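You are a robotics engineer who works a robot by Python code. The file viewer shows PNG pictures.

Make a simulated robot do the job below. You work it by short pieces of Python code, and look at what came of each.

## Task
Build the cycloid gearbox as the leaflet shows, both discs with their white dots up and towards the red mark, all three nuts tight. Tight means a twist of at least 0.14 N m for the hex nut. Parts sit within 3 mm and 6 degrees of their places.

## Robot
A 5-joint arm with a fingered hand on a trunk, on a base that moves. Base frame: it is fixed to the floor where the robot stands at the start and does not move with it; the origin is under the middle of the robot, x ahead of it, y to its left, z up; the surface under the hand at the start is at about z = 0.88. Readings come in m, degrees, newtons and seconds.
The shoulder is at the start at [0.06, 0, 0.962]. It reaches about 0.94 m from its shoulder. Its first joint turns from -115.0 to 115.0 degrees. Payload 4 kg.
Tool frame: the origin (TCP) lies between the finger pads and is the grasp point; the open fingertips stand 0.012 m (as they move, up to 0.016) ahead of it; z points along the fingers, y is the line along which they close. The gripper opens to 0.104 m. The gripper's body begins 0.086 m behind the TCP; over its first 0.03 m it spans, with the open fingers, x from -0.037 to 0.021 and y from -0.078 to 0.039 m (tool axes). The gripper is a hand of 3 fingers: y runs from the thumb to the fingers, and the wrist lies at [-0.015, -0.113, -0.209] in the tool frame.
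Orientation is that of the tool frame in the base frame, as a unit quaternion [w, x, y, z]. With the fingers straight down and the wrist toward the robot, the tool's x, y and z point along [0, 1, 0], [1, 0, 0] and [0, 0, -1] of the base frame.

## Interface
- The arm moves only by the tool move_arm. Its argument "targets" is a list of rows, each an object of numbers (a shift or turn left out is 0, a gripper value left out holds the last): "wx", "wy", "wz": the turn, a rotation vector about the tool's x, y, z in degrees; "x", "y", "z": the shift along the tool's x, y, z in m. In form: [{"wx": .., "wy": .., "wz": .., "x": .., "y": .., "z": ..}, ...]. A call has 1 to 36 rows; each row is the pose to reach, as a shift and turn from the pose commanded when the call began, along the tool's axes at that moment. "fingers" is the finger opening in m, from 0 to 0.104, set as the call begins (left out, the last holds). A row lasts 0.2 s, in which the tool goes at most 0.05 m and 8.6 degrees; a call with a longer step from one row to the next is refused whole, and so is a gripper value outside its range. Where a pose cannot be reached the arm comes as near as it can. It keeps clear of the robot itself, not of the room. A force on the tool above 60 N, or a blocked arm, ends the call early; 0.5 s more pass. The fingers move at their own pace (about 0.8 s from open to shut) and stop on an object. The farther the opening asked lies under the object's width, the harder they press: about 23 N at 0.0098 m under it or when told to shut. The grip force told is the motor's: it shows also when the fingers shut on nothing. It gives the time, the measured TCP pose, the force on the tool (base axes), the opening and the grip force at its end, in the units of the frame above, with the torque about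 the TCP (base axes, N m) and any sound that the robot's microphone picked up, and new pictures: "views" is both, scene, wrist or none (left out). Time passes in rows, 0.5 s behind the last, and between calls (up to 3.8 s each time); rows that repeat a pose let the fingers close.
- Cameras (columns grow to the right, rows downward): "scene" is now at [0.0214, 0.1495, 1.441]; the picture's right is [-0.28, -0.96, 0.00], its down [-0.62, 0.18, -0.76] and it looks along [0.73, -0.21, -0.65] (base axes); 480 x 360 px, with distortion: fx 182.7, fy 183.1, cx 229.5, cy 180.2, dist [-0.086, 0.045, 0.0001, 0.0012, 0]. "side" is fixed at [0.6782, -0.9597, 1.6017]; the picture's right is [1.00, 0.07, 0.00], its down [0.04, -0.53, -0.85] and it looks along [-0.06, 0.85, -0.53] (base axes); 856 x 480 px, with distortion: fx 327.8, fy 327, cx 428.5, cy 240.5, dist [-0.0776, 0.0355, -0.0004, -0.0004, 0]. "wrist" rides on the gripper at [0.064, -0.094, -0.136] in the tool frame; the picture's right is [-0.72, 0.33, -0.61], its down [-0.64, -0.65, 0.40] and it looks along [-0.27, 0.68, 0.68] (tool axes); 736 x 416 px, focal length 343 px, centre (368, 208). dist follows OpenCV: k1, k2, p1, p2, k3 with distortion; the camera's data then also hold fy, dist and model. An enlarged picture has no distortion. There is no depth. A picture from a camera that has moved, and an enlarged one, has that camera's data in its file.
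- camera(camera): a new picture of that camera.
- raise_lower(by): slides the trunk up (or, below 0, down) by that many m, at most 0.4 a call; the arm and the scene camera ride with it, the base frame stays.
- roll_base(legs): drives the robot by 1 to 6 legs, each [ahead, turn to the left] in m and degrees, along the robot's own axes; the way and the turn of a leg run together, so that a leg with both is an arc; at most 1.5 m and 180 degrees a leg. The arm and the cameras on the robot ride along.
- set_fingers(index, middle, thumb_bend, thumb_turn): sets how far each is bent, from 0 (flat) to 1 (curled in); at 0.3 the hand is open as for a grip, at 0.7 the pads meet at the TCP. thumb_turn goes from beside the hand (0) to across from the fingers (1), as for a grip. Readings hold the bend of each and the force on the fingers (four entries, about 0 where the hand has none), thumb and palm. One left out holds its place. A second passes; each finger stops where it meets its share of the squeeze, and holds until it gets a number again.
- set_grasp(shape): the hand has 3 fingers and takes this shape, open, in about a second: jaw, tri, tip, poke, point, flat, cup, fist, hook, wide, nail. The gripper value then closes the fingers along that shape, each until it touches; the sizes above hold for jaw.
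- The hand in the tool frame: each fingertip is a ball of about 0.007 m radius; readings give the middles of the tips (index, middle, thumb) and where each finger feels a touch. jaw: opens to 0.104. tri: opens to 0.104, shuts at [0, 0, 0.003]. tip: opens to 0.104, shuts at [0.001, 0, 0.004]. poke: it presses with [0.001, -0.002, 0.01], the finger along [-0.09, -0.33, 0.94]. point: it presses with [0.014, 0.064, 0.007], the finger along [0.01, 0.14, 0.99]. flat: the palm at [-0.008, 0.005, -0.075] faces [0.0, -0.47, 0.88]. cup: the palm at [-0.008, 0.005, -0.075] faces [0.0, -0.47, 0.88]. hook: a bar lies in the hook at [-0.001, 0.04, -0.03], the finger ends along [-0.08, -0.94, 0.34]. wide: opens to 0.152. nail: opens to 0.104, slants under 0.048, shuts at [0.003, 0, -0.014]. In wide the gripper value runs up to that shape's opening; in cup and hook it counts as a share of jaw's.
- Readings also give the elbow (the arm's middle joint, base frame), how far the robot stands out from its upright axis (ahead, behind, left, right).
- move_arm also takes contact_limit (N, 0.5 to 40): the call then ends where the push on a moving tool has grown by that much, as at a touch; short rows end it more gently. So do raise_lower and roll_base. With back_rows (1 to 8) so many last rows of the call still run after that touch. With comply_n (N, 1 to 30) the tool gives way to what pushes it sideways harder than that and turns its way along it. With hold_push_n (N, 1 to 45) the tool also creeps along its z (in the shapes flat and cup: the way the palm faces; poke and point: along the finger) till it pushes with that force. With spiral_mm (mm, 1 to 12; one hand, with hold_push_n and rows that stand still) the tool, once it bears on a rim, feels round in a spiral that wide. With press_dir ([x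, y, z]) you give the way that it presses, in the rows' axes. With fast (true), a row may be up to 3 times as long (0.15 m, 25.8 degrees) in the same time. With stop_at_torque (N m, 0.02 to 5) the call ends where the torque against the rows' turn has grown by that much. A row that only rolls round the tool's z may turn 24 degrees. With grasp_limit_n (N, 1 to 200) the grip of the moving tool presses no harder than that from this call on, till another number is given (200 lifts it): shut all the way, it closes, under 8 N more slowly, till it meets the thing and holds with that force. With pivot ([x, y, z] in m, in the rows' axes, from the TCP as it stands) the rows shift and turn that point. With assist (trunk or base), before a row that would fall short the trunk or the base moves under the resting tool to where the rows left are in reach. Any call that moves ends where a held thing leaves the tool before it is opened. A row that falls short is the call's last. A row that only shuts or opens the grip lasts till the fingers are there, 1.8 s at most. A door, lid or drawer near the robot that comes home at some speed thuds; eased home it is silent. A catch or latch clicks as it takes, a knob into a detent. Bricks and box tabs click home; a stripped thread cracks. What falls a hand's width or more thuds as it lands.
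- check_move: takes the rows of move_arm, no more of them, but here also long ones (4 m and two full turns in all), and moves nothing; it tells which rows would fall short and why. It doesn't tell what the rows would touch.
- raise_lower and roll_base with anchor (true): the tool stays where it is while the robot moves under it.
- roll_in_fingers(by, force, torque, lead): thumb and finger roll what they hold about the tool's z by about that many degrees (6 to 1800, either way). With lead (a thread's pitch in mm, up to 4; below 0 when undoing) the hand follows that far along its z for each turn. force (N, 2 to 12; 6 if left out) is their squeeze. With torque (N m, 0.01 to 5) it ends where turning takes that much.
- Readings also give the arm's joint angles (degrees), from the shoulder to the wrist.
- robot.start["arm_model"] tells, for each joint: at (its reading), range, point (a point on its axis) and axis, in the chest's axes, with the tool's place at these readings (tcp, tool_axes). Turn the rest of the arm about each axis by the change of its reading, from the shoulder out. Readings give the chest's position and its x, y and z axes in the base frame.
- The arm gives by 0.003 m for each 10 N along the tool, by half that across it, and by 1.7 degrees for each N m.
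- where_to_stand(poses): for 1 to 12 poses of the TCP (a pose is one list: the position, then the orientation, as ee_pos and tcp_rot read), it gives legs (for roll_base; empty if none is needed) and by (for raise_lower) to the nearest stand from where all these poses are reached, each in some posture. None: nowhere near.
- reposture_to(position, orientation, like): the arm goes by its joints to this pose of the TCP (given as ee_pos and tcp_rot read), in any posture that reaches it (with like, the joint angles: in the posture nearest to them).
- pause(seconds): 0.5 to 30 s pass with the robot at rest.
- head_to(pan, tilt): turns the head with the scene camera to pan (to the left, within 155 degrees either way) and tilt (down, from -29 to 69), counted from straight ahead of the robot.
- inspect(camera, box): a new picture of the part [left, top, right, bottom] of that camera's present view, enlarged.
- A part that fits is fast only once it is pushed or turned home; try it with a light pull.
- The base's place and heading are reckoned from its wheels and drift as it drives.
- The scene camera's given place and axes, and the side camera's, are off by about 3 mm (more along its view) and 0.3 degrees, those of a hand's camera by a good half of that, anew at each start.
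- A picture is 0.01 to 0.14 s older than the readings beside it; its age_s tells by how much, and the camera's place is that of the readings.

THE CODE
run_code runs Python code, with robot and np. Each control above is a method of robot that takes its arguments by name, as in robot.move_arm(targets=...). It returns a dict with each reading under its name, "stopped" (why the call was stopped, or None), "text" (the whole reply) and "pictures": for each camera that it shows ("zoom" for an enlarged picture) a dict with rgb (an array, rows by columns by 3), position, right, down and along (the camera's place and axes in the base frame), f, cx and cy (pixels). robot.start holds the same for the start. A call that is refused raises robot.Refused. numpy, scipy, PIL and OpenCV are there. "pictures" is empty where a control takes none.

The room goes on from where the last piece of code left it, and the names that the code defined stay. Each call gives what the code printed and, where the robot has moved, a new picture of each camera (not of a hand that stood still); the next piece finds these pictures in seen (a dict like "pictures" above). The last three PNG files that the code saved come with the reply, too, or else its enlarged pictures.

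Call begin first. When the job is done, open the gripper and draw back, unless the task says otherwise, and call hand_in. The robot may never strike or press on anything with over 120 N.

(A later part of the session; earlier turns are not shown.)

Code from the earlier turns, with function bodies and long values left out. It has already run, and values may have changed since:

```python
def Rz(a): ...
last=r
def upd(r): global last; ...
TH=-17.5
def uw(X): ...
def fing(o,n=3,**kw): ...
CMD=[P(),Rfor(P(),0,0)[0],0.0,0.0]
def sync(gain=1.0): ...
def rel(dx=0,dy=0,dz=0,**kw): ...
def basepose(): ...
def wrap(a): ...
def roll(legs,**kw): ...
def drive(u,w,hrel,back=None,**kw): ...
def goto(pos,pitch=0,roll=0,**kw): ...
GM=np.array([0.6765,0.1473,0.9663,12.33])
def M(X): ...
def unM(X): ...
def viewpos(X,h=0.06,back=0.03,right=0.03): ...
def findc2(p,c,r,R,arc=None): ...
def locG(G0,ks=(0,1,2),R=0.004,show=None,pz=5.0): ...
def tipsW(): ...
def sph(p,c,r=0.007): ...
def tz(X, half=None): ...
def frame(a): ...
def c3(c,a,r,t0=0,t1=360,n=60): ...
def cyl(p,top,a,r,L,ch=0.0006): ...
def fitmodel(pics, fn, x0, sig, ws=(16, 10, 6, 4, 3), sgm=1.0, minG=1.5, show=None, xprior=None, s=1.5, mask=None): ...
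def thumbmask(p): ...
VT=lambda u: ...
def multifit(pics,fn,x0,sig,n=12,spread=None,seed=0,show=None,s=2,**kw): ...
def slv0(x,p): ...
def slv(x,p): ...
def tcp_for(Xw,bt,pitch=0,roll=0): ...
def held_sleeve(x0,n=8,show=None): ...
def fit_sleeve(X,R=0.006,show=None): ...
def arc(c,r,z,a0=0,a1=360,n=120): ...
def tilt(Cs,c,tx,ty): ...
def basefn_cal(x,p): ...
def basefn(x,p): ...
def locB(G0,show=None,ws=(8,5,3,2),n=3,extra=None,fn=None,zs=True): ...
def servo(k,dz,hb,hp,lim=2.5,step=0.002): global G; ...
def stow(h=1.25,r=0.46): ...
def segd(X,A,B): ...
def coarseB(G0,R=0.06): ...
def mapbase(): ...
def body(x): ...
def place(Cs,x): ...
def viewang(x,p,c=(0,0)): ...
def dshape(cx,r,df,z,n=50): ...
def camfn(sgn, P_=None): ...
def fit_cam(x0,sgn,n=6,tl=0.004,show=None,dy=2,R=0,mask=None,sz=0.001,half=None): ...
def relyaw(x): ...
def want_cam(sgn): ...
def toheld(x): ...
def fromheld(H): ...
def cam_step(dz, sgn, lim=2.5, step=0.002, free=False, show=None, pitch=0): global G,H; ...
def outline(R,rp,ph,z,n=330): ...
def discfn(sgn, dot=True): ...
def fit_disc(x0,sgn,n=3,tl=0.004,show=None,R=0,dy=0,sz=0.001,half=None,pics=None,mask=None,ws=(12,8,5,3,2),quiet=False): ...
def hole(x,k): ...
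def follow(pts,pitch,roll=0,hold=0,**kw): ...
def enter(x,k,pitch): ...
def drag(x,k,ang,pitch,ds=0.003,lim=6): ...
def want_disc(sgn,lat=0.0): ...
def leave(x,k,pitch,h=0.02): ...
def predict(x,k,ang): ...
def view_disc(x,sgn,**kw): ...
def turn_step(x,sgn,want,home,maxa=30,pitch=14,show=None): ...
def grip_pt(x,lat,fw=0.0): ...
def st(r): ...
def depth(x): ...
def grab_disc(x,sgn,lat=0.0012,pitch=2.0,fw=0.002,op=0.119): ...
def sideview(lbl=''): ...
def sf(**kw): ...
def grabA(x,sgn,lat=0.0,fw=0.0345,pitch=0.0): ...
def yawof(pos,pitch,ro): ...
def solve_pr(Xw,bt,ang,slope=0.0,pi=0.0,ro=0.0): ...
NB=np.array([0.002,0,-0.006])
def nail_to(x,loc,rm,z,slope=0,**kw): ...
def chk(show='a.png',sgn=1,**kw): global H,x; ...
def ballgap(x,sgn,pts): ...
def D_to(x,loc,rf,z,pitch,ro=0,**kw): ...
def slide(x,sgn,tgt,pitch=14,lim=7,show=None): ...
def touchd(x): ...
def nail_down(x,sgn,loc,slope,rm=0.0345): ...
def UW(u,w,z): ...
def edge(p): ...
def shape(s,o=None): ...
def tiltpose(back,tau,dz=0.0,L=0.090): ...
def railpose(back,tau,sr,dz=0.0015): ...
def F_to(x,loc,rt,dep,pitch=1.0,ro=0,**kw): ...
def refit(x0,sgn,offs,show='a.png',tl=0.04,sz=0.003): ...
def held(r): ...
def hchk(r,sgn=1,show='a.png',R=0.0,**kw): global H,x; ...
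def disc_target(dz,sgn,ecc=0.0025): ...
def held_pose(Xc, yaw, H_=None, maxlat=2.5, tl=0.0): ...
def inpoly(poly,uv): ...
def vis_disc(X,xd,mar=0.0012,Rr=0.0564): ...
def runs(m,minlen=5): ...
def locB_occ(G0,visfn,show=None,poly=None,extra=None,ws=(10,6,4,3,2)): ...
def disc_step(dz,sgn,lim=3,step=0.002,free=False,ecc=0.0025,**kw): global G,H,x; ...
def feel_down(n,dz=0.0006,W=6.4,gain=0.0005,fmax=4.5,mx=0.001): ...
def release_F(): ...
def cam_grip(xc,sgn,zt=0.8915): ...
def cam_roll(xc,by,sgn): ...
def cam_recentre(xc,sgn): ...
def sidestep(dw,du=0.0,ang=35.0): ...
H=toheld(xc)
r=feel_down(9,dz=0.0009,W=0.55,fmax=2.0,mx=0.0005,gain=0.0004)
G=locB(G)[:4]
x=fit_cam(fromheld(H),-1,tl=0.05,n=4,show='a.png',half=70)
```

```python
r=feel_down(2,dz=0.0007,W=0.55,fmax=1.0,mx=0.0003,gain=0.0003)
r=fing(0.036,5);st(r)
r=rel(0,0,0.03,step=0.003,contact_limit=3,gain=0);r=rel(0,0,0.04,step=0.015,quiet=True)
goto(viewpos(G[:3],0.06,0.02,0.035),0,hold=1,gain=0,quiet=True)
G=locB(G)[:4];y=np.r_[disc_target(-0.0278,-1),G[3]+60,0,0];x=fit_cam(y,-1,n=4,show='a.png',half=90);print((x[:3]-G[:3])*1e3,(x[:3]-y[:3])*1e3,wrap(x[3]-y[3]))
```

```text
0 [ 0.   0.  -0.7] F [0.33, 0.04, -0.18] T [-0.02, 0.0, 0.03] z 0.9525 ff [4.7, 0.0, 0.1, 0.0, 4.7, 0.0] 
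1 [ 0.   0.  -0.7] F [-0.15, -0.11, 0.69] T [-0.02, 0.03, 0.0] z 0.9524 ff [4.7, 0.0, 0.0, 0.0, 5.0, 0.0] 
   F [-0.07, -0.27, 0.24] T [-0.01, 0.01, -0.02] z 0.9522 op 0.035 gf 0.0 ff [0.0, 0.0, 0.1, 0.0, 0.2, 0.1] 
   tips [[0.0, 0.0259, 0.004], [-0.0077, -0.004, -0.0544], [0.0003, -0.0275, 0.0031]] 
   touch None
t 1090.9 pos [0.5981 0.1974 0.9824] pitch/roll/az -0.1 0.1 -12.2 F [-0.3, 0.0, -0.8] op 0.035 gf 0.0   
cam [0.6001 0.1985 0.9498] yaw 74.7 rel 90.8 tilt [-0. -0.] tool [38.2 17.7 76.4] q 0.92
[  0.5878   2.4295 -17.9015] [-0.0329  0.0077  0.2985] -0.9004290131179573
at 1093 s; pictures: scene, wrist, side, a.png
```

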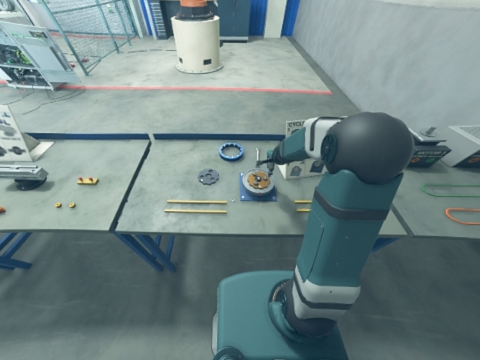

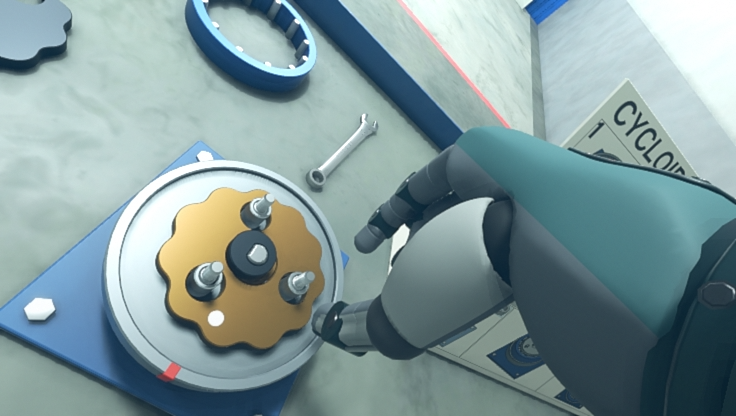

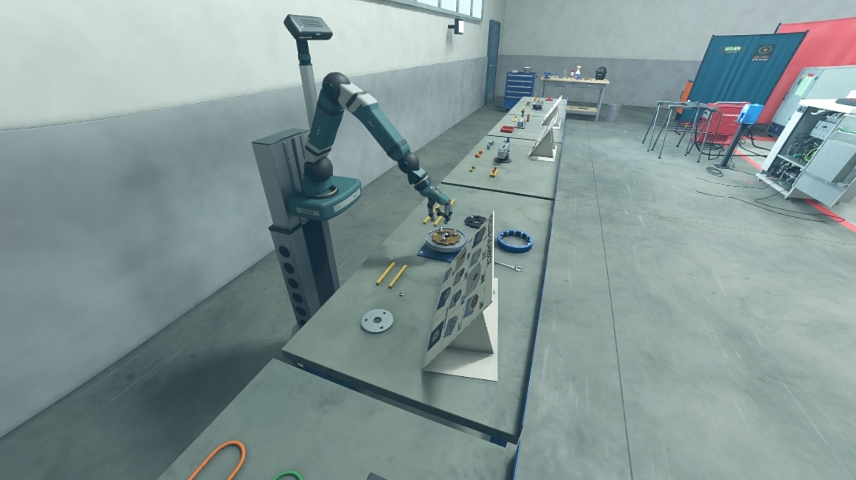

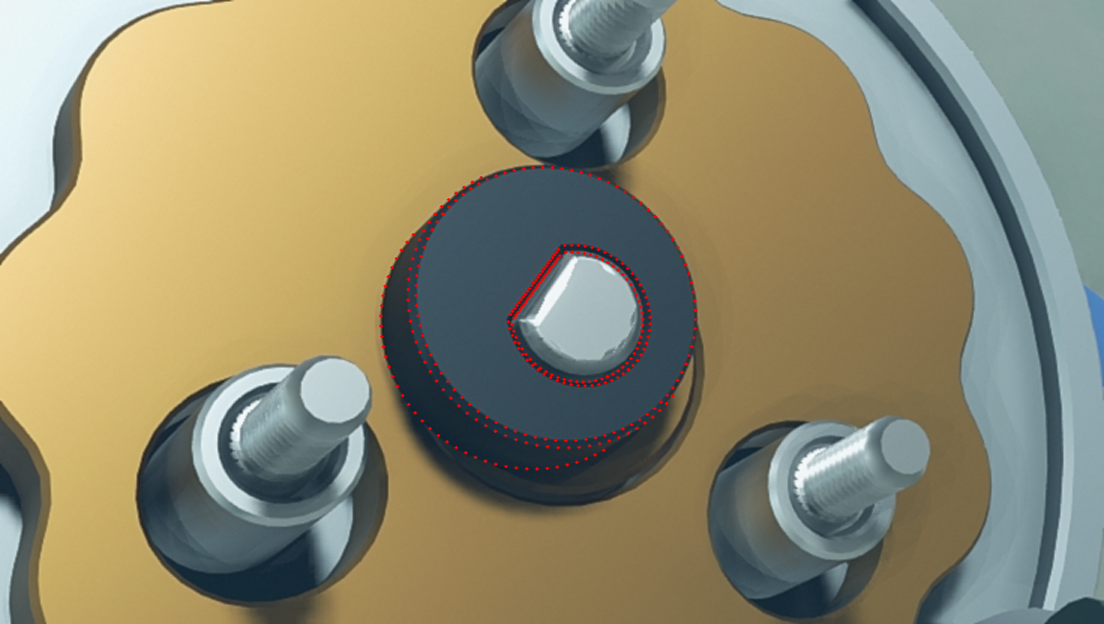

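```python
goto([CMD[0][0],CMD[0][1],1.05],0,quiet=True)
shape('jaw',0.08);shape('poke')
x=np.r_[M([0.812,0.375,0.8896]),116+G[3]-GM[3],0,0]
vp=viewpos(x[:3],0.075,0.045,0.04);goto([vp[0],vp[1],1.04],0,quiet=True)
x=view_disc(x,-1,R=0.012,dy=8,show='a.png');print(want_disc(-1),last['fingertips'])
```

```text
jaw [[0.006, 0.0462, 0.0041], [-0.0109, 0.0468, 0.0043], [0.0004, -0.048, 0.0026]] [0.39, 0.39, 0.4, 0.98]
poke [[0.0014, -0.0003, 0.0037], [-0.0103, -0.0039, -0.0466], [0.0061, -0.0036, -0.0411]] [0.71, 0.93, 1.0, 1.0]
disc [0.7245 0.4303 0.8892] uw [0.6646 0.6017] yaw 119.20 rel 109.01 tilt [-0.3 -0.2] tool [41.6 45.  75.4] q 0.83
177.61844186263363 [[0.0014, -0.0003, 0.0037], [-0.0103, -0.0039, -0.0466], [0.0061, -0.0036, -0.0411]]
at 1102 s; pictures: scene, wrist, side, a.png
```

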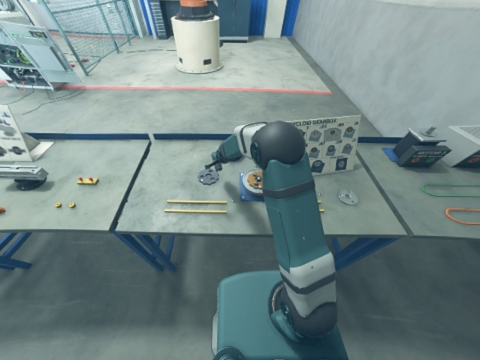

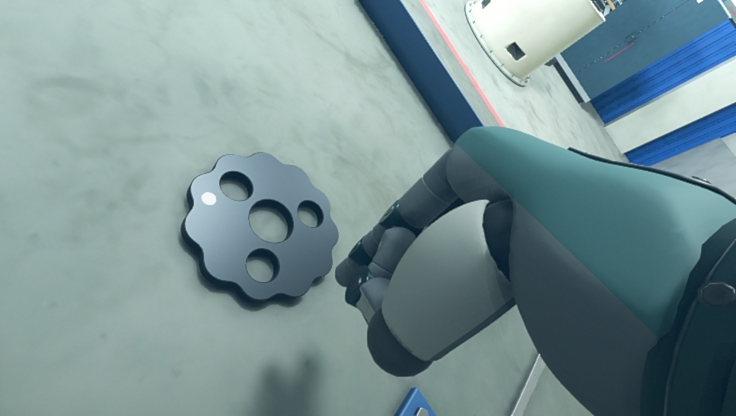

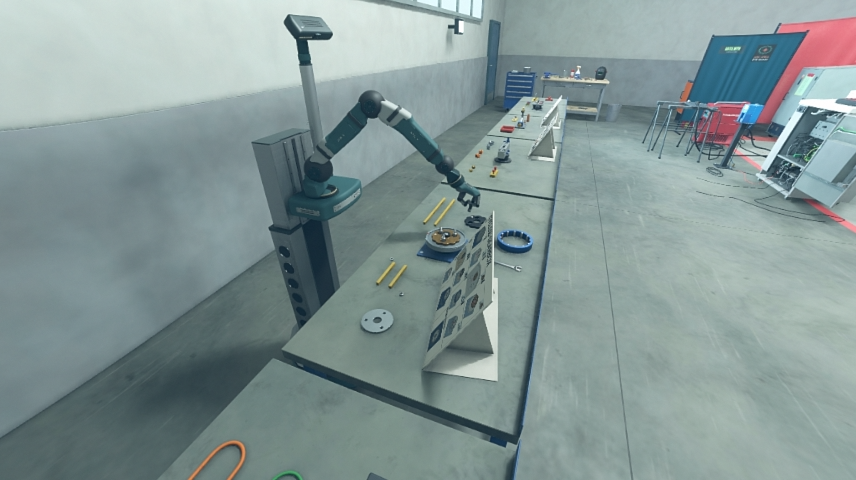

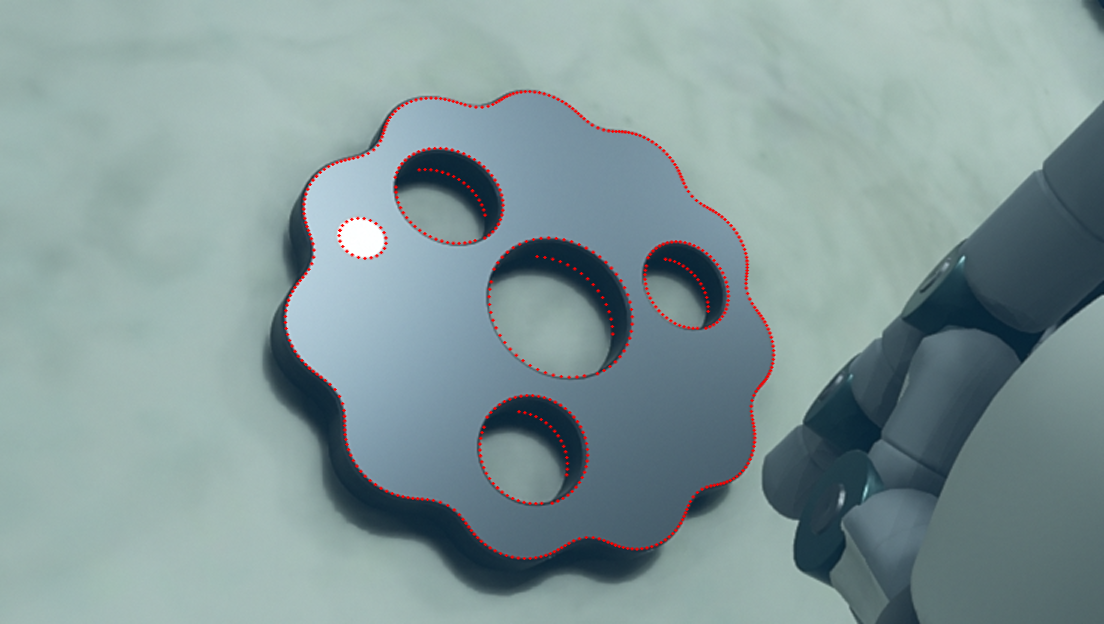

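```python
for k in range(3):
    if abs(wrap(relyaw(x)-176.2))<1.5: break
    x=turn_step(x,-1,176.2,np.array([0.635,0.66]),show='a.png')
    if uw(unM(x[:3]))[0]<0.58: break
```

```text
need 67.2 hole 2 ang 30.0 -> [0.6656 0.6389]
t 1105.4 pos [0.7495 0.413  0.8925] pitch/roll/az 14.1 0.2 8.5 F [-0.3, -0.1, 0.5] op 0.0002 gf 0.0   
F [0.52, -1.34, 0.1] [1.4, 0.1, 0.0, 0.0, 0.0, 0.0] [[0.0081, 0.0004, 0.0029], None, None]
disc [0.7357 0.4653 0.8903] uw [0.6668 0.6383] yaw 149.50 rel 136.63 tilt [-0.1 -0.3] tool [42.5 43.4 73.8] q 0.83
need 39.6 hole 2 ang 30.0 -> [0.6489 0.671 ]
t 1117.3 pos [0.766  0.4602 0.8934] pitch/roll/az 14.2 -0.2 12.0 F [-0.4, -0.2, -0.8] op 0.0002 gf 0.1   
F [0.92, -1.09, 0.53] [1.5, 0.0, 0.0, 0.0, 0.0, 0.1] [[0.0065, -0.003, 0.0026], None, None]
disc [0.727  0.499  0.8898] uw [0.6502 0.6689] yaw 178.94 rel 163.18 tilt [-0.2 -0.2] tool [42.1 43.2 73.7] q 0.84
need 13.0 hole 0 ang 12.1 -> [0.6473 0.654 ]
t 1129.8 pos [0.6946 0.5137 0.8928] pitch/roll/az 14.0 0.0 17.8 F [-0.4, -0.4, 0.5] op 0.0002 gf 0.2   
F [-0.63, 1.29, 0.51] [1.1, 0.0, 0.1, 0.1, 0.1, 0.1] [[-0.0039, 0.0035, 0.0054], None, None]
disc [0.7191 0.4884 0.8893] uw [0.6451 0.6566] yaw 191.56 rel 176.47 tilt [-0.  -0.3] tool [44.1 43.8 73.7] q 0.81
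at 1136 s; pictures: scene, wrist, side, a.png
```

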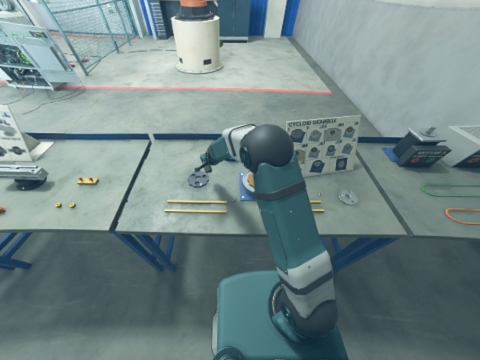

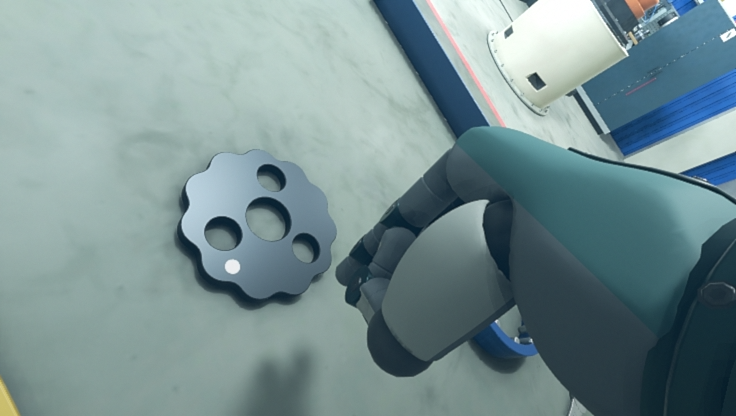

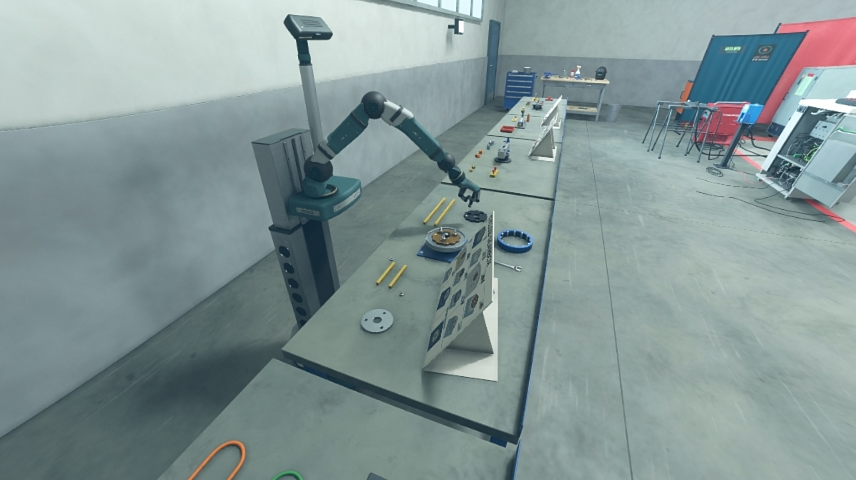

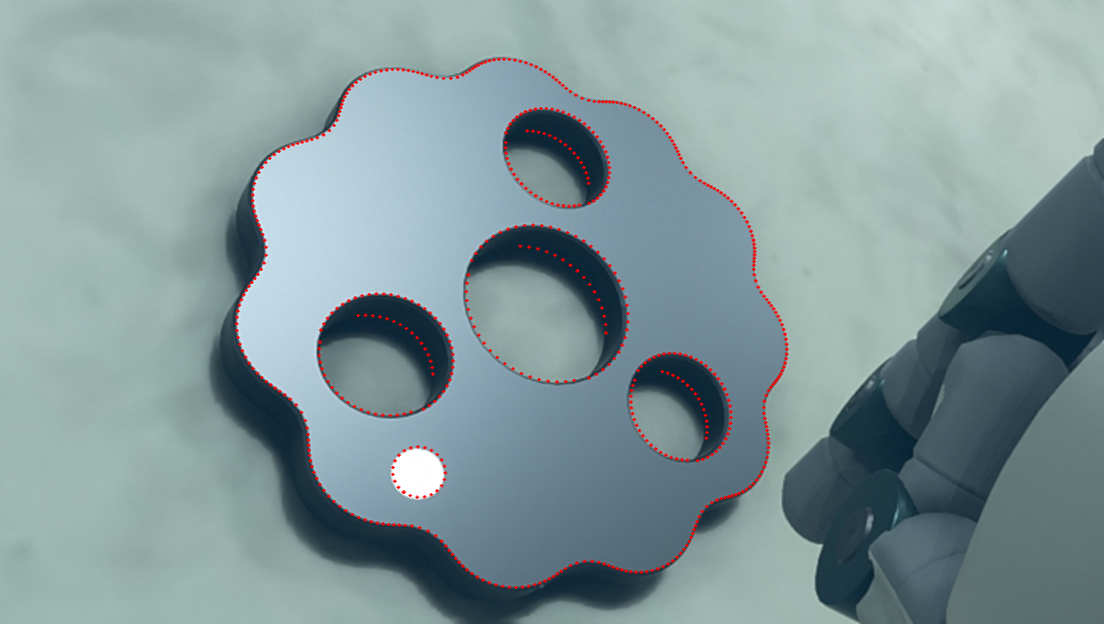

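```python
shape('jaw',0.06);shape('nail',0.043)
x=nail_down(x,-1,188.2,1.0,rm=-0.0338)
r=fing(0.0,8,grasp_limit_n=4,hold_push_n=3);st(r);sync()
r=fing(0.0,6,grasp_limit_n=200);st(r)
x=fit_disc(x,-1,R=0.003,tl=0.03,dy=4,show='a.png');print(depth(x),touchd(x))
H=toheld(x);GA=(x[3]+188.2)%360;EV=Rz(GA)@[1,0,0];g0=CMD[0]+CMD[1]@NB;s0=yawof(CMD[0],CMD[2],CMD[3])[1];print(GA,g0,s0,yawof(CMD[0],CMD[2],CMD[3]));uc0=uw(unM(x[:3]))
GA=yawof(CMD[0],CMD[2],CMD[3])[0]
for tau in (2,5,8,12):
    p_,pi,ro=tiltpose(0,tau,0.003);r=goto(p_,pi,ro,step=0.001,astep=0.7,hold=3,gain=0,quiet=True)
    if not hchk(r,-1,R=0.003): break
```

```text
jaw [[0.0062, 0.0371, 0.0046], [-0.0116, 0.0363, 0.0042], [0.0001, -0.037, 0.0033]] [0.47, 0.47, 0.47, 1.0]
nail [[0.0011, 0.0279, -0.014], [-0.0092, -0.0041, -0.0468], [0.0018, -0.0302, -0.0151]] [0.63, 0.93, 0.41, 1.0]
disc [0.7179 0.4881 0.8902] uw [0.644 0.656] yaw 191.65 rel 176.56 tilt [ 0.3 -0.2] tool [ 3.4 32.3 14.3] q 0.63
disc [0.716  0.487  0.8899] uw [0.6424 0.6544] yaw 191.75 rel 176.71 tilt [ 0.4 -0.1] tool [ 2.1 31.5  0.7] q 0.57
disc [0.7161 0.4866 0.8898] uw [0.6426 0.6542] yaw 191.52 rel 176.52 tilt [ 0.6 -0. ] tool [ 1.6 33.9 -7.1] q 0.54
t 1149.7 pos [0.6862 0.4737 0.8734] pitch/roll/az 1.1 -6.4 14.9 F [0.2, 0.3, 0.2] op 0.0438 gf 0.0 STOP: stopped in row 11: the force on the tool changed by as much as was asked; the commanded pose now lies on the row's line, as far along as the tool got 
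   F [0.07, -0.3, 0.86] T [0.0, -0.04, 0.0] z 0.8739 op 0.0434 gf 0.0 ff [1.6, 0.1, 0.1, 0.0, 0.0, 0.0] 
   tips [[0.0011, 0.0292, -0.014], [-0.0092, -0.0041, -0.0468], [0.0016, -0.0285, -0.0149]] 
   touch [[0.0053, 0.0246, -0.0061], None, None]
disc [0.717  0.4871 0.8889] uw [0.6434 0.6548] yaw 191.65 rel 176.63 tilt [ 0.7 -0.1] tool [  1.4  34.9 -15.1] q 0.55
[1.1, -32.0, 0.9] [[10.6, -1.7, -9.4], None, None]
   F [0.03, -1.14, 3.29] T [0.08, 0.03, 0.02] z 0.8736 op 0.0326 gf 4.3 ff [7.2, 0.1, 0.1, 0.1, 5.8, 0.0] 
   tips [[0.0015, 0.022, -0.0141], [-0.0091, -0.0037, -0.054], [0.002, -0.0252, -0.015]] 
   touch [[0.002, 0.0182, -0.0106], None, [-0.0012, -0.02, -0.009]]
   F [0.13, -0.26, 3.19] T [0.0, 0.07, 0.03] z 0.8737 op 0.0313 gf 22.8 ff [23.5, 0.0, 0.1, 0.1, 20.5, 0.0] 
   tips [[0.002, 0.0218, -0.014], [-0.0091, -0.0033, -0.0575], [0.0011, -0.0247, -0.0145]] 
   touch [[-0.0007, 0.0179, -0.0088], None, [-0.0015, -0.0198, -0.0077]]
disc [0.7176 0.4872 0.8893] uw [0.6439 0.6551] yaw 191.73 rel 176.70 tilt [1.2 0.1] tool [  1.2  34.7 -15.3] q 0.55
[1.5, -42.6, 1.3] [[16.2, 4.9, -6.4], None, [53.4, 11.1, -7.8]]
19.929817636898065 [0.6851 0.4756 0.8795] 0.887226689874007 (np.float64(19.90836739226871), np.float64(0.887226689874007), np.float64(-3.8496748241643877))
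disc [0.7178 0.4869 0.8936] uw [0.6442 0.6548] yaw -168.66 rel 176.35 tilt [0.1 1.2] tool [  0.9  34.3 -14.6] q 0.52
    [1.1, -44.6, 1.2] [-6.7, None, -7.2] [-0.38, -0.29, -3.64] [19.6, 0.0, 0.1, 0.0, 20.2, 0.0] lag [ 0.4  1.9 -3.5] pr [-0.6 -5.9 15. ]
disc [0.7186 0.4871 0.896 ] uw [0.6449 0.6552] yaw -168.71 rel 176.30 tilt [-1.6  3.9] tool [  0.9  34.5 -14.2] q 0.55
    [0.7, -44.8, 1.0] [-5.1, None, -5.3] [-0.28, -0.45, -3.69] [19.2, 0.0, 0.0, 0.0, 19.6, 0.0] lag [-1.6 -0.2 -2.7] pr [-3.5 -6.3 15. ]
disc [0.7192 0.4873 0.8991] uw [0.6454 0.6556] yaw -168.61 rel 176.40 tilt [-2.6  6.3] tool [  1.   34.4 -14.4] q 0.57
    [0.8, -44.9, 0.7] [-5.1, None, -6.3] [-0.3, 0.57, -3.39] [19.8, 0.0, 0.0, 0.0, 19.3, 0.0] lag [-0.2 -0.8 -2.4] pr [-6.8 -6.2 14.9]
disc [0.7207 0.4876 0.9024] uw [0.6468 0.6563] yaw -168.73 rel 176.29 tilt [-4.8 10. ] tool [  0.8  34.7 -14. ] q 0.57
    [0.5, -44.9, 0.6] [-5.1, None, -5.5] [0.07, -0.27, -3.79] [19.6, 0.0, 0.0, 0.0, 19.5, 0.0] lag [ 1.5 -0.1 -2.7] pr [-10.8  -6.3  14.9]
at 1162 s; pictures: scene, wrist, side, a.png
```

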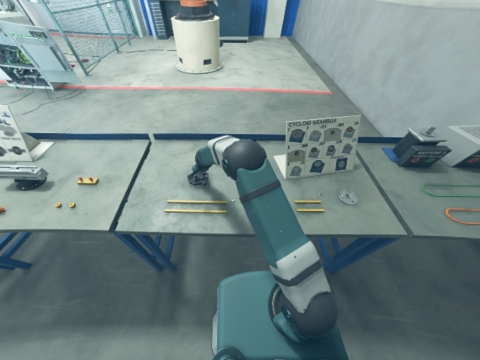

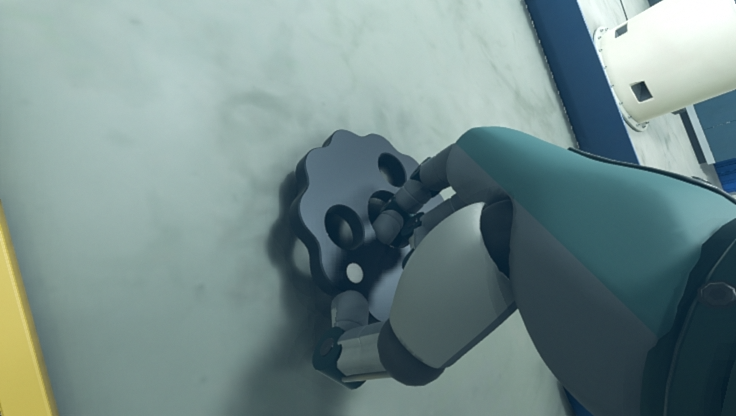

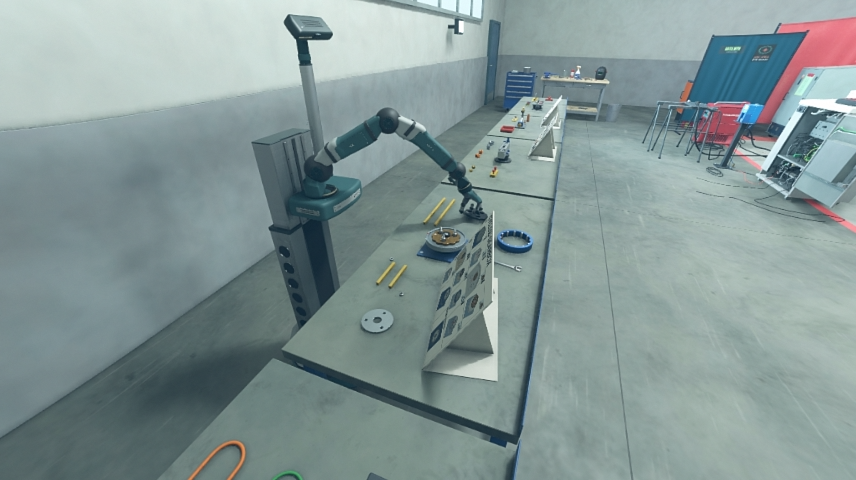

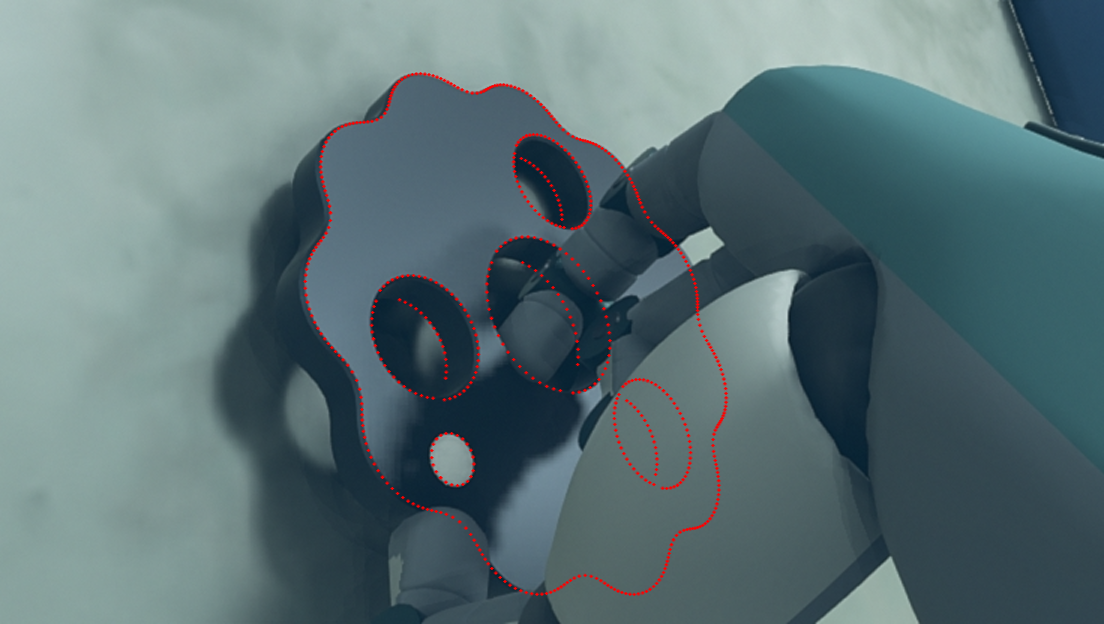

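```python
GA=20.5;EV=Rz(GA)@[1,0,0];cu=np.cos(np.radians(GA-TH-(G[3]-GM[3])))
bR=(uc0[0]-0.502)/cu;bE=(uc0[0]-0.482)/cu;print(bR,bE,cu)
ok=True
for back in (0.04,0.08,bR-0.055,bR-0.035,bR-0.018,bR):
    p_,pi,ro=tiltpose(back,14.5 if back>0.1 else 13,0.003);r=goto(p_,pi,ro,step=0.003,astep=0.7,hold=3,gain=0,quiet=True)
    ok=hchk(r,-1,R=0.004) and np.linalg.norm(r['mean force'][:2])<5
    if not ok: break
if ok:
    for back,tau in ((bR+0.011,11),(bR+0.02,7),(bE,4),(bE,1.5)):
        p_,pi,ro=railpose(back,tau,back-bR,0.003);r=goto(p_,pi,ro,step=0.002,astep=0.7,hold=3,gain=0,quiet=True)
        ok=hchk(r,-1,R=0.004) and np.linalg.norm(r['mean force'][:2])<5
        if not ok: break
```

```text
0.17264694147691076 0.19697558728053224 0.8220761714991502
disc [0.6834 0.4758 0.9024] uw [0.6136 0.6356] yaw -166.39 rel 178.77 tilt [-6.6 10.8] tool [  2.3  35.4 -13.4] q 0.55
    [0.3, -45.1, 0.3] [-3.7, None, -5.5] [-0.01, -0.64, -3.88] [20.8, 0.0, 0.1, 0.0, 20.2, 0.0] lag [-0.2 -0.2 -2.2] pr [-11.7  -6.9  14.6]
disc [0.6459 0.4619 0.9024] uw [0.5806 0.613 ] yaw -166.55 rel 178.99 tilt [-6.7 10.9] tool [  2.5  35.4 -13.3] q 0.55
    [-0.0, -45.2, 0.3] [-4.0, None, -6.1] [0.15, 0.11, -4.2] [21.9, 0.0, 0.1, 0.0, 21.0, 0.1] lag [-0.1 -0.5 -1.5] pr [-11.5  -7.3  14.1]
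disc [0.6108 0.4486 0.904 ] uw [0.5498 0.5914] yaw -168.60 rel 177.36 tilt [-6.4 12.6] tool [  2.3  34.9 -13.5] q 0.56
    [0.1, -45.2, -0.1] [-5.6, None, -5.7] [0.11, -0.1, -4.0] [21.4, 0.0, 0.0, 0.0, 21.3, 0.1] lag [-0.9 -0.3 -1.2] pr [-13.1  -8.   13.8]
disc [0.5922 0.4415 0.9038] uw [0.5336 0.58  ] yaw -168.73 rel 177.47 tilt [-6.  12.8] tool [  2.1  35.1 -13.3] q 0.56
    [0.4, -45.4, -0.2] [-4.3, None, -6.0] [-0.25, 0.24, -3.75] [21.3, 0.1, 0.0, 0.0, 21.1, 0.0] lag [ 1.   0.1 -0.2] pr [-13.4  -8.3  13.5]
disc [0.5764 0.435  0.9039] uw [0.5198 0.5698] yaw -169.09 rel 177.38 tilt [-1.8 13.9] tool [  1.6  35.  -13.4] q 0.55
    [0.6, -46.2, -0.5] [-5.0, None, -5.2] [1.04, -0.31, -3.4] [22.0, 0.0, 0.0, 0.0, 20.7, 0.1] lag [-0.8 -1.5 -1.4] pr [-13.2  -8.7  13.2]
disc [0.5599 0.4283 0.9037] uw [0.5055 0.5593] yaw -169.56 rel 177.19 tilt [ 1.8 14.5] tool [  1.1  35.3 -13.2] q 0.53
    [0.5, -46.9, -1.5] [-4.7, None, -4.5] [1.21, -0.12, -2.32] [22.0, 0.1, 0.1, 0.0, 21.6, 0.1] lag [ 0.6  0.1 -1.3] pr [-13.1  -8.8  13.1]
disc [0.5466 0.4235 0.903 ] uw [0.4938 0.5514] yaw -168.85 rel 178.11 tilt [ 3.2 10.1] tool [  1.   34.8 -14.2] q 0.54
    [1.2, -46.7, -1.4] [-4.9, None, -4.1] [2.07, 0.67, 0.29] [23.8, 0.0, 0.0, 0.0, 22.4, 0.0] lag [ 0.7 -0.9 -1.5] pr [-9.4 -9.2 12.7]
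disc [0.5375 0.4207 0.9038] uw [0.4857 0.5465] yaw -167.48 rel 179.56 tilt [2.  5.3] tool [  1.5  34.5 -14.5] q 0.57
    [2.3, -46.4, -1.5] [-5.4, None, -4.8] [1.14, 0.12, -1.51] [22.9, 0.0, 0.0, 0.1, 23.4, 0.0] lag [-0.9  0.3 -1.7] pr [-5.5 -9.4 12.8]
disc [0.5338 0.4171 0.9033] uw [0.4829 0.542 ] yaw -169.64 rel 177.73 tilt [1.5 1.6] tool [ -0.6  34.3 -14.4] q 0.55
    [1.1, -46.3, -1.5] [-4.1, None, -4.3] [0.95, 0.94, -1.21] [23.0, 0.0, 0.0, 0.0, 21.6, 0.0] lag [-0.2  0.2 -1.2] pr [-2.5 -9.9 12.8]
disc [0.5337 0.4169 0.9018] uw [0.4829 0.5418] yaw -170.74 rel 176.65 tilt [0.9 0.2] tool [ -0.8  34.5 -14. ] q 0.54
    [0.9, -45.8, -0.5] [-3.3, None, -5.4] [-0.86, -0.88, 0.01] [22.6, 0.1, 0.0, 0.1, 22.9, 0.0] lag [0.7 0.6 0.2] pr [-0.2 -9.7 12.8]
at 1186 s; pictures: scene, wrist, side, a.png
```

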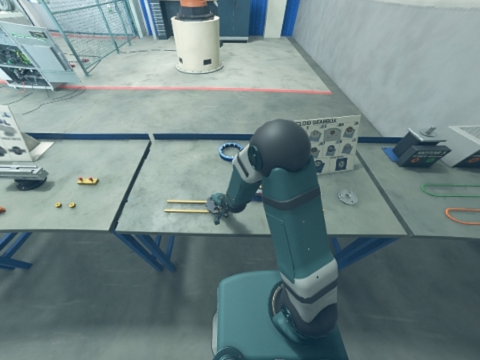

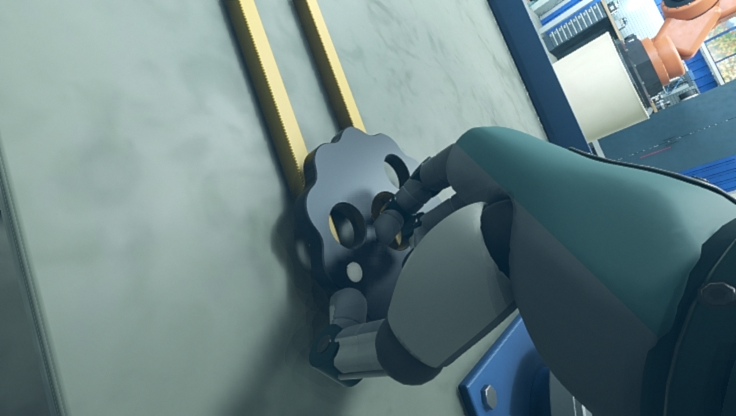

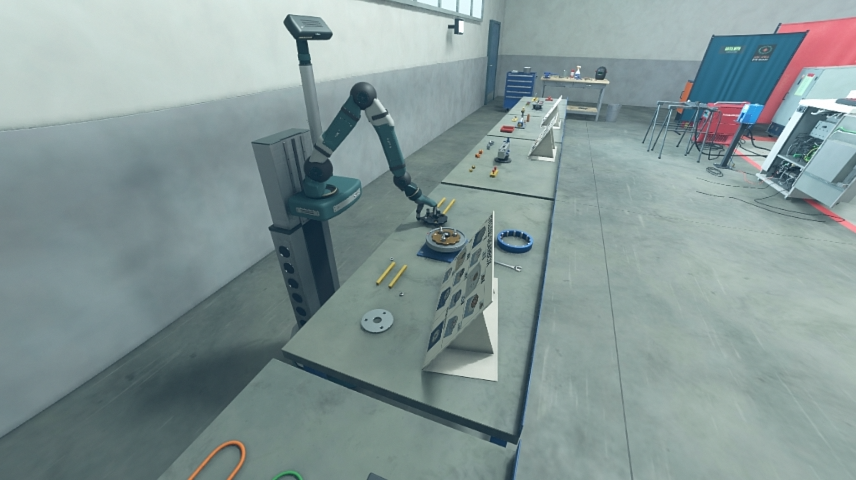

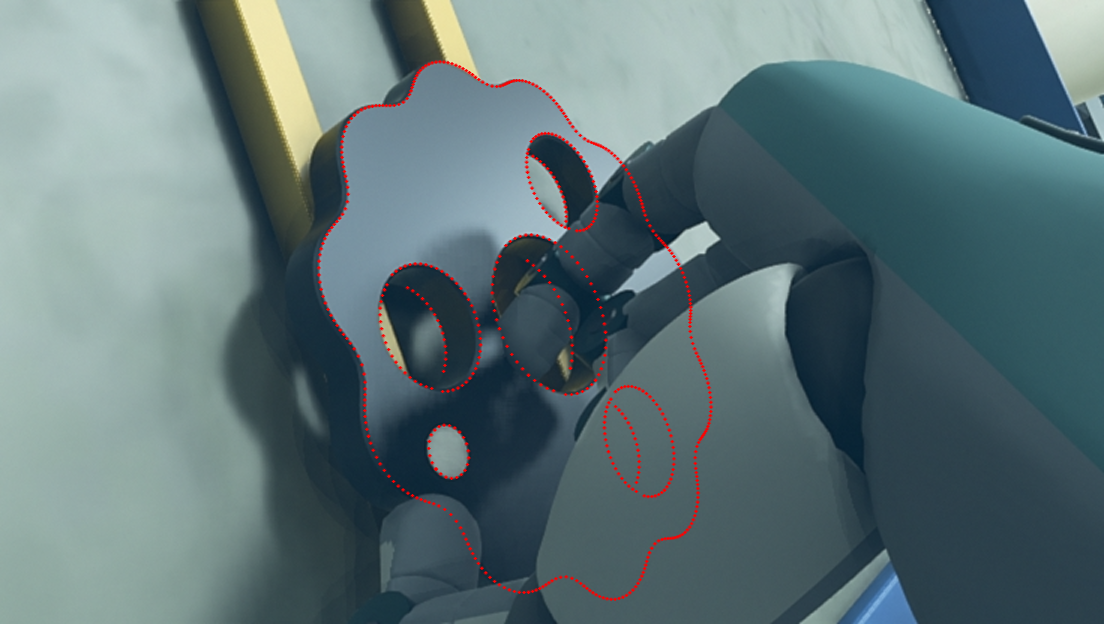

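```python
c=x[:3].copy();gm=CMD[0]+CMD[1]@NB;gm=c+Rz(2.6)@(gm-c)+[0,0,0.001];GA+=2.6
p_,pi,ro=solve_pr(gm,NB,GA,s0-1.5,CMD[2],CMD[3]);r=goto(p_,pi,ro,step=0.001,astep=0.7,hold=3,gain=0,quiet=True);hchk(r,-1)
r=fing(0.042,5);st(r)
r=rel(0,0,0.03,step=0.004,quiet=True)
shape('nail',0.06)
x[4:]=0;x[3]%=360
goto(viewpos(x[:3],0.08,0.03,0.04),0,quiet=True,hold=1,gain=0);x=fit_disc(x,-1,R=0.005,dy=4,sz=0.003,show='a.png')
for k in range(4): r=sf(index=0.1,middle=0.12)
```

```text
disc [0.5337 0.4171 0.9027] uw [0.4829 0.542 ] yaw -167.21 rel 180.14 tilt [0.7 0.2] tool [ -0.9  34.6 -13.8] q 0.53
    [0.9, -46.0, -0.7] [-3.6, None, -4.7] [-0.38, -0.34, -2.45] [21.4, 0.1, 0.1, 0.0, 22.4, 0.0] lag [-0.2  0.3 -1.8] pr [  0.1 -12.4  12.9]
   F [-0.13, -0.5, -0.3] T [-0.01, -0.02, 0.03] z 0.8874 op 0.0426 gf 0.2 ff [0.0, 0.0, 0.0, 0.0, 0.0, 0.1] 
   tips [[0.0007, 0.0291, -0.0145], [-0.0092, -0.0044, -0.0471], [0.0005, -0.0289, -0.0148]] 
   touch None
nail [[0.0007, 0.0369, -0.0043], [-0.0092, -0.0044, -0.0471], [-0.0004, -0.0384, -0.0056]] [0.51, 0.93, 0.38, 1.0]
disc [0.5343 0.4184 0.9021] uw [0.4831 0.5434] yaw 192.11 rel 179.31 tilt [-0. -0.] tool [43.7 27.1 80.6] q 0.88
{'index': 0.1, 'middle': 0.12} [[0.0082, 0.0663, -0.0053], [-0.0102, 0.0088, -0.0204], [-0.0004, -0.0384, -0.0056]] [0.28, 0.76, 0.38, 1.0] 0.09
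{'index': 0.1, 'middle': 0.12} [[0.0088, 0.0851, -0.0115], [-0.0095, 0.0501, -0.0032], [-0.0004, -0.0384, -0.0056]] [0.1, 0.39, 0.38, 0.99] 0.1085
{'index': 0.1, 'middle': 0.12} [[0.0088, 0.0851, -0.0115], [-0.0117, 0.079, -0.0028], [-0.0004, -0.0384, -0.0056]] [0.09, 0.19, 0.2, 1.0] 0.1084
{'index': 0.1, 'middle': 0.12} [[0.0094, 0.0849, -0.0128], [-0.011, 0.0893, -0.0054], [-0.0004, -0.0384, -0.0056]] [0.09, 0.12, 0.16, 1.0] 0.1085
at 1201 s; pictures: scene, wrist, side, a.png
```

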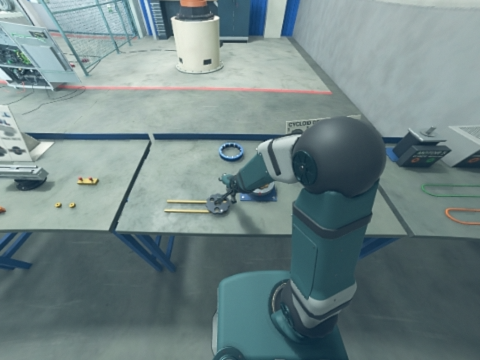

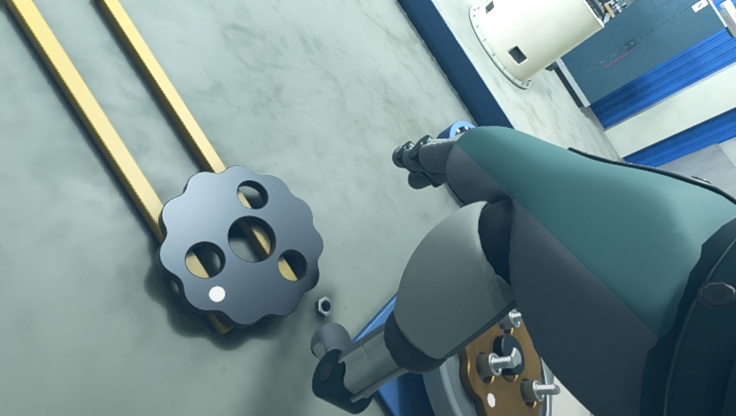

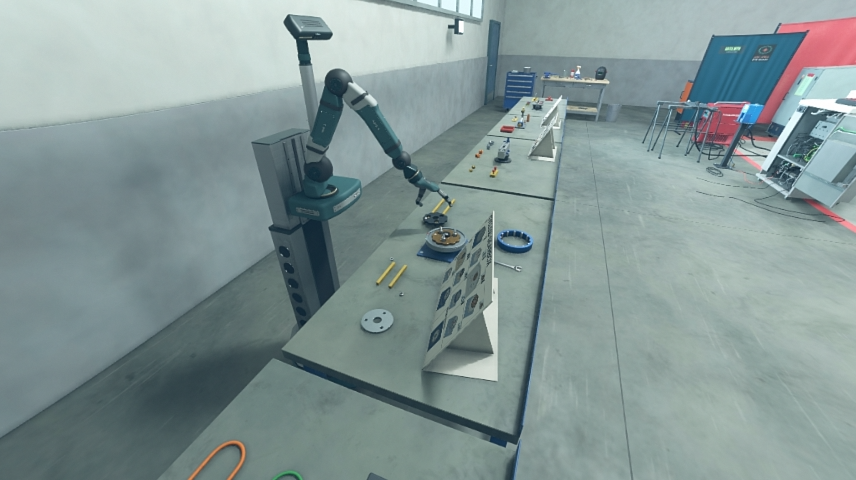

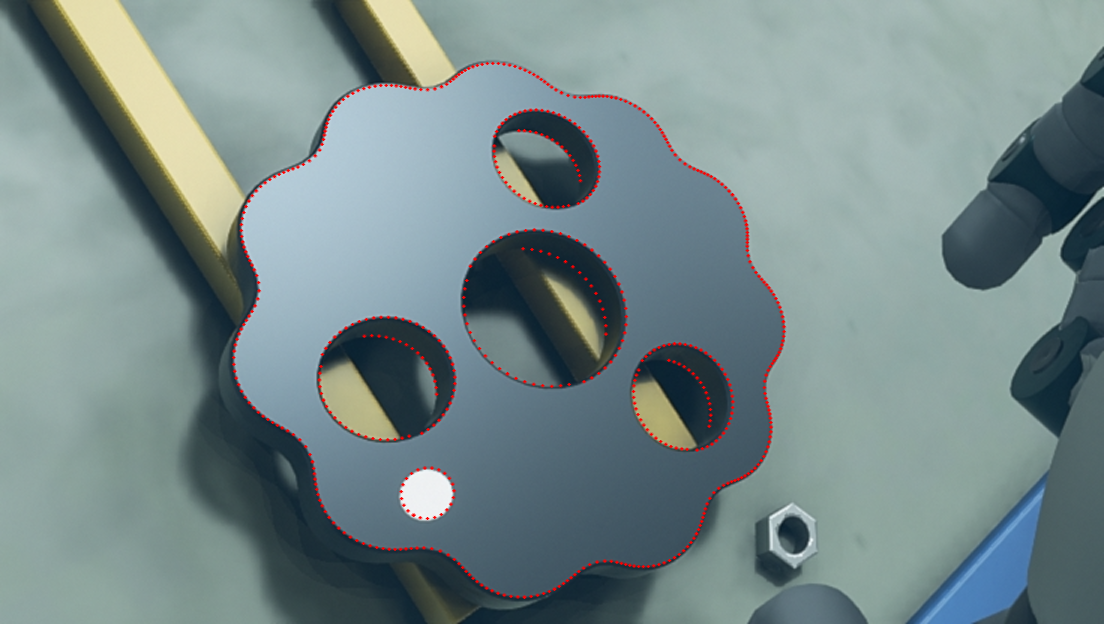

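```python
r=sf(index=0.055,middle=0.08)
RO=-10.5;PI=0.8
F_to(x,8.2,0.0655,-0.025,PI,RO,hold=2,step=0.01,quiet=True)
x=fit_disc(x,-1,R=0.005);print(ballgap(x,-1,tipsW()))
F_to(x,8.2,0.0655,-0.010,PI,RO,hold=2,step=0.005,quiet=True)
x=fit_disc(x,-1,R=0.004);print(ballgap(x,-1,tipsW()))
r=F_to(x,8.2,0.0655,0.002,PI,RO,step=0.002,contact_limit=2.5);
x=fit_disc(x,-1,R=0.004);print(ballgap(x,-1,tipsW()))
if not r['stopped']:
    r=F_to(x,8.2,0.065,0.0075,PI,RO,step=0.002,contact_limit=2.5,hold=2);st(r)
    x=fit_disc(x,-1,R=0.004,show='a.png');print(ballgap(x,-1,tipsW()),[uw(unM(t)) for t in tipsW()])
```

```text
{'index': 0.055, 'middle': 0.08} [[0.0102, 0.0923, -0.0206], [-0.0104, 0.095, -0.0101], [-0.0004, -0.0384, -0.0056]] [0.05, 0.08, 0.33, 1.0] 0.1163
disc [0.5353 0.4188 0.9021] uw [0.484 0.544] yaw 192.06 rel 179.26 tilt [ 0.3 -0. ] tool [ 0.9 28.  19.8] q 0.78
[(5.3, 202.2, -36.8), (4.5, 183.0, -31.2), (7.4, 8.1, -25.1)]
disc [0.5343 0.4183 0.9032] uw [0.4832 0.5433] yaw 192.24 rel 179.48 tilt [ 0.6 -0. ] tool [-1.  26.   3.8] q 0.70
[(7.0, 201.8, -20.6), (6.5, 183.1, -15.1), (5.4, 7.8, -9.1)]
t 1207.0 pos [0.509  0.4093 0.8946] pitch/roll/az 1.0 -10.5 13.3 F [1.2, -0.1, -0.4] op 0.1149 gf 0.2   
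disc [0.5347 0.4178 0.903 ] uw [0.4837 0.5429] yaw 192.28 rel 179.59 tilt [0.6 0. ] tool [-2.5 27.2 -6.8] q 0.65
[(6.0, 202.1, -10.0), (5.2, 183.0, -4.4), (6.5, 7.6, 1.6)]
t 1208.2 pos [0.5097 0.408  0.8876] pitch/roll/az 1.0 -10.7 13.1 F [0.32, -0.15, 0.19] op 0.1149 gf 0.1   
   F [0.32, -0.15, 0.19] T [0.0, -0.02, 0.02] z 0.8876 op 0.1149 gf 0.1 ff [0.1, 0.1, 0.0, 0.0, 0.1, 0.0] 
   tips [[0.0108, 0.0917, -0.0183], [-0.0104, 0.095, -0.0101], [-0.0004, -0.0384, -0.0056]] 
   touch None
disc [0.5349 0.4179 0.9035] uw [0.4838 0.5431] yaw 192.18 rel 179.46 tilt [0.6 0. ] tool [ -2.3  26.9 -13. ] q 0.63
[(5.8, 201.3, -3.8), (5.8, 182.4, 1.8), (6.3, 8.4, 7.7)] [array([0.5285, 0.592 ]), array([0.544 , 0.5761]), array([0.4302, 0.5059])]
at 1208 s; pictures: scene, wrist, side, a.png
```

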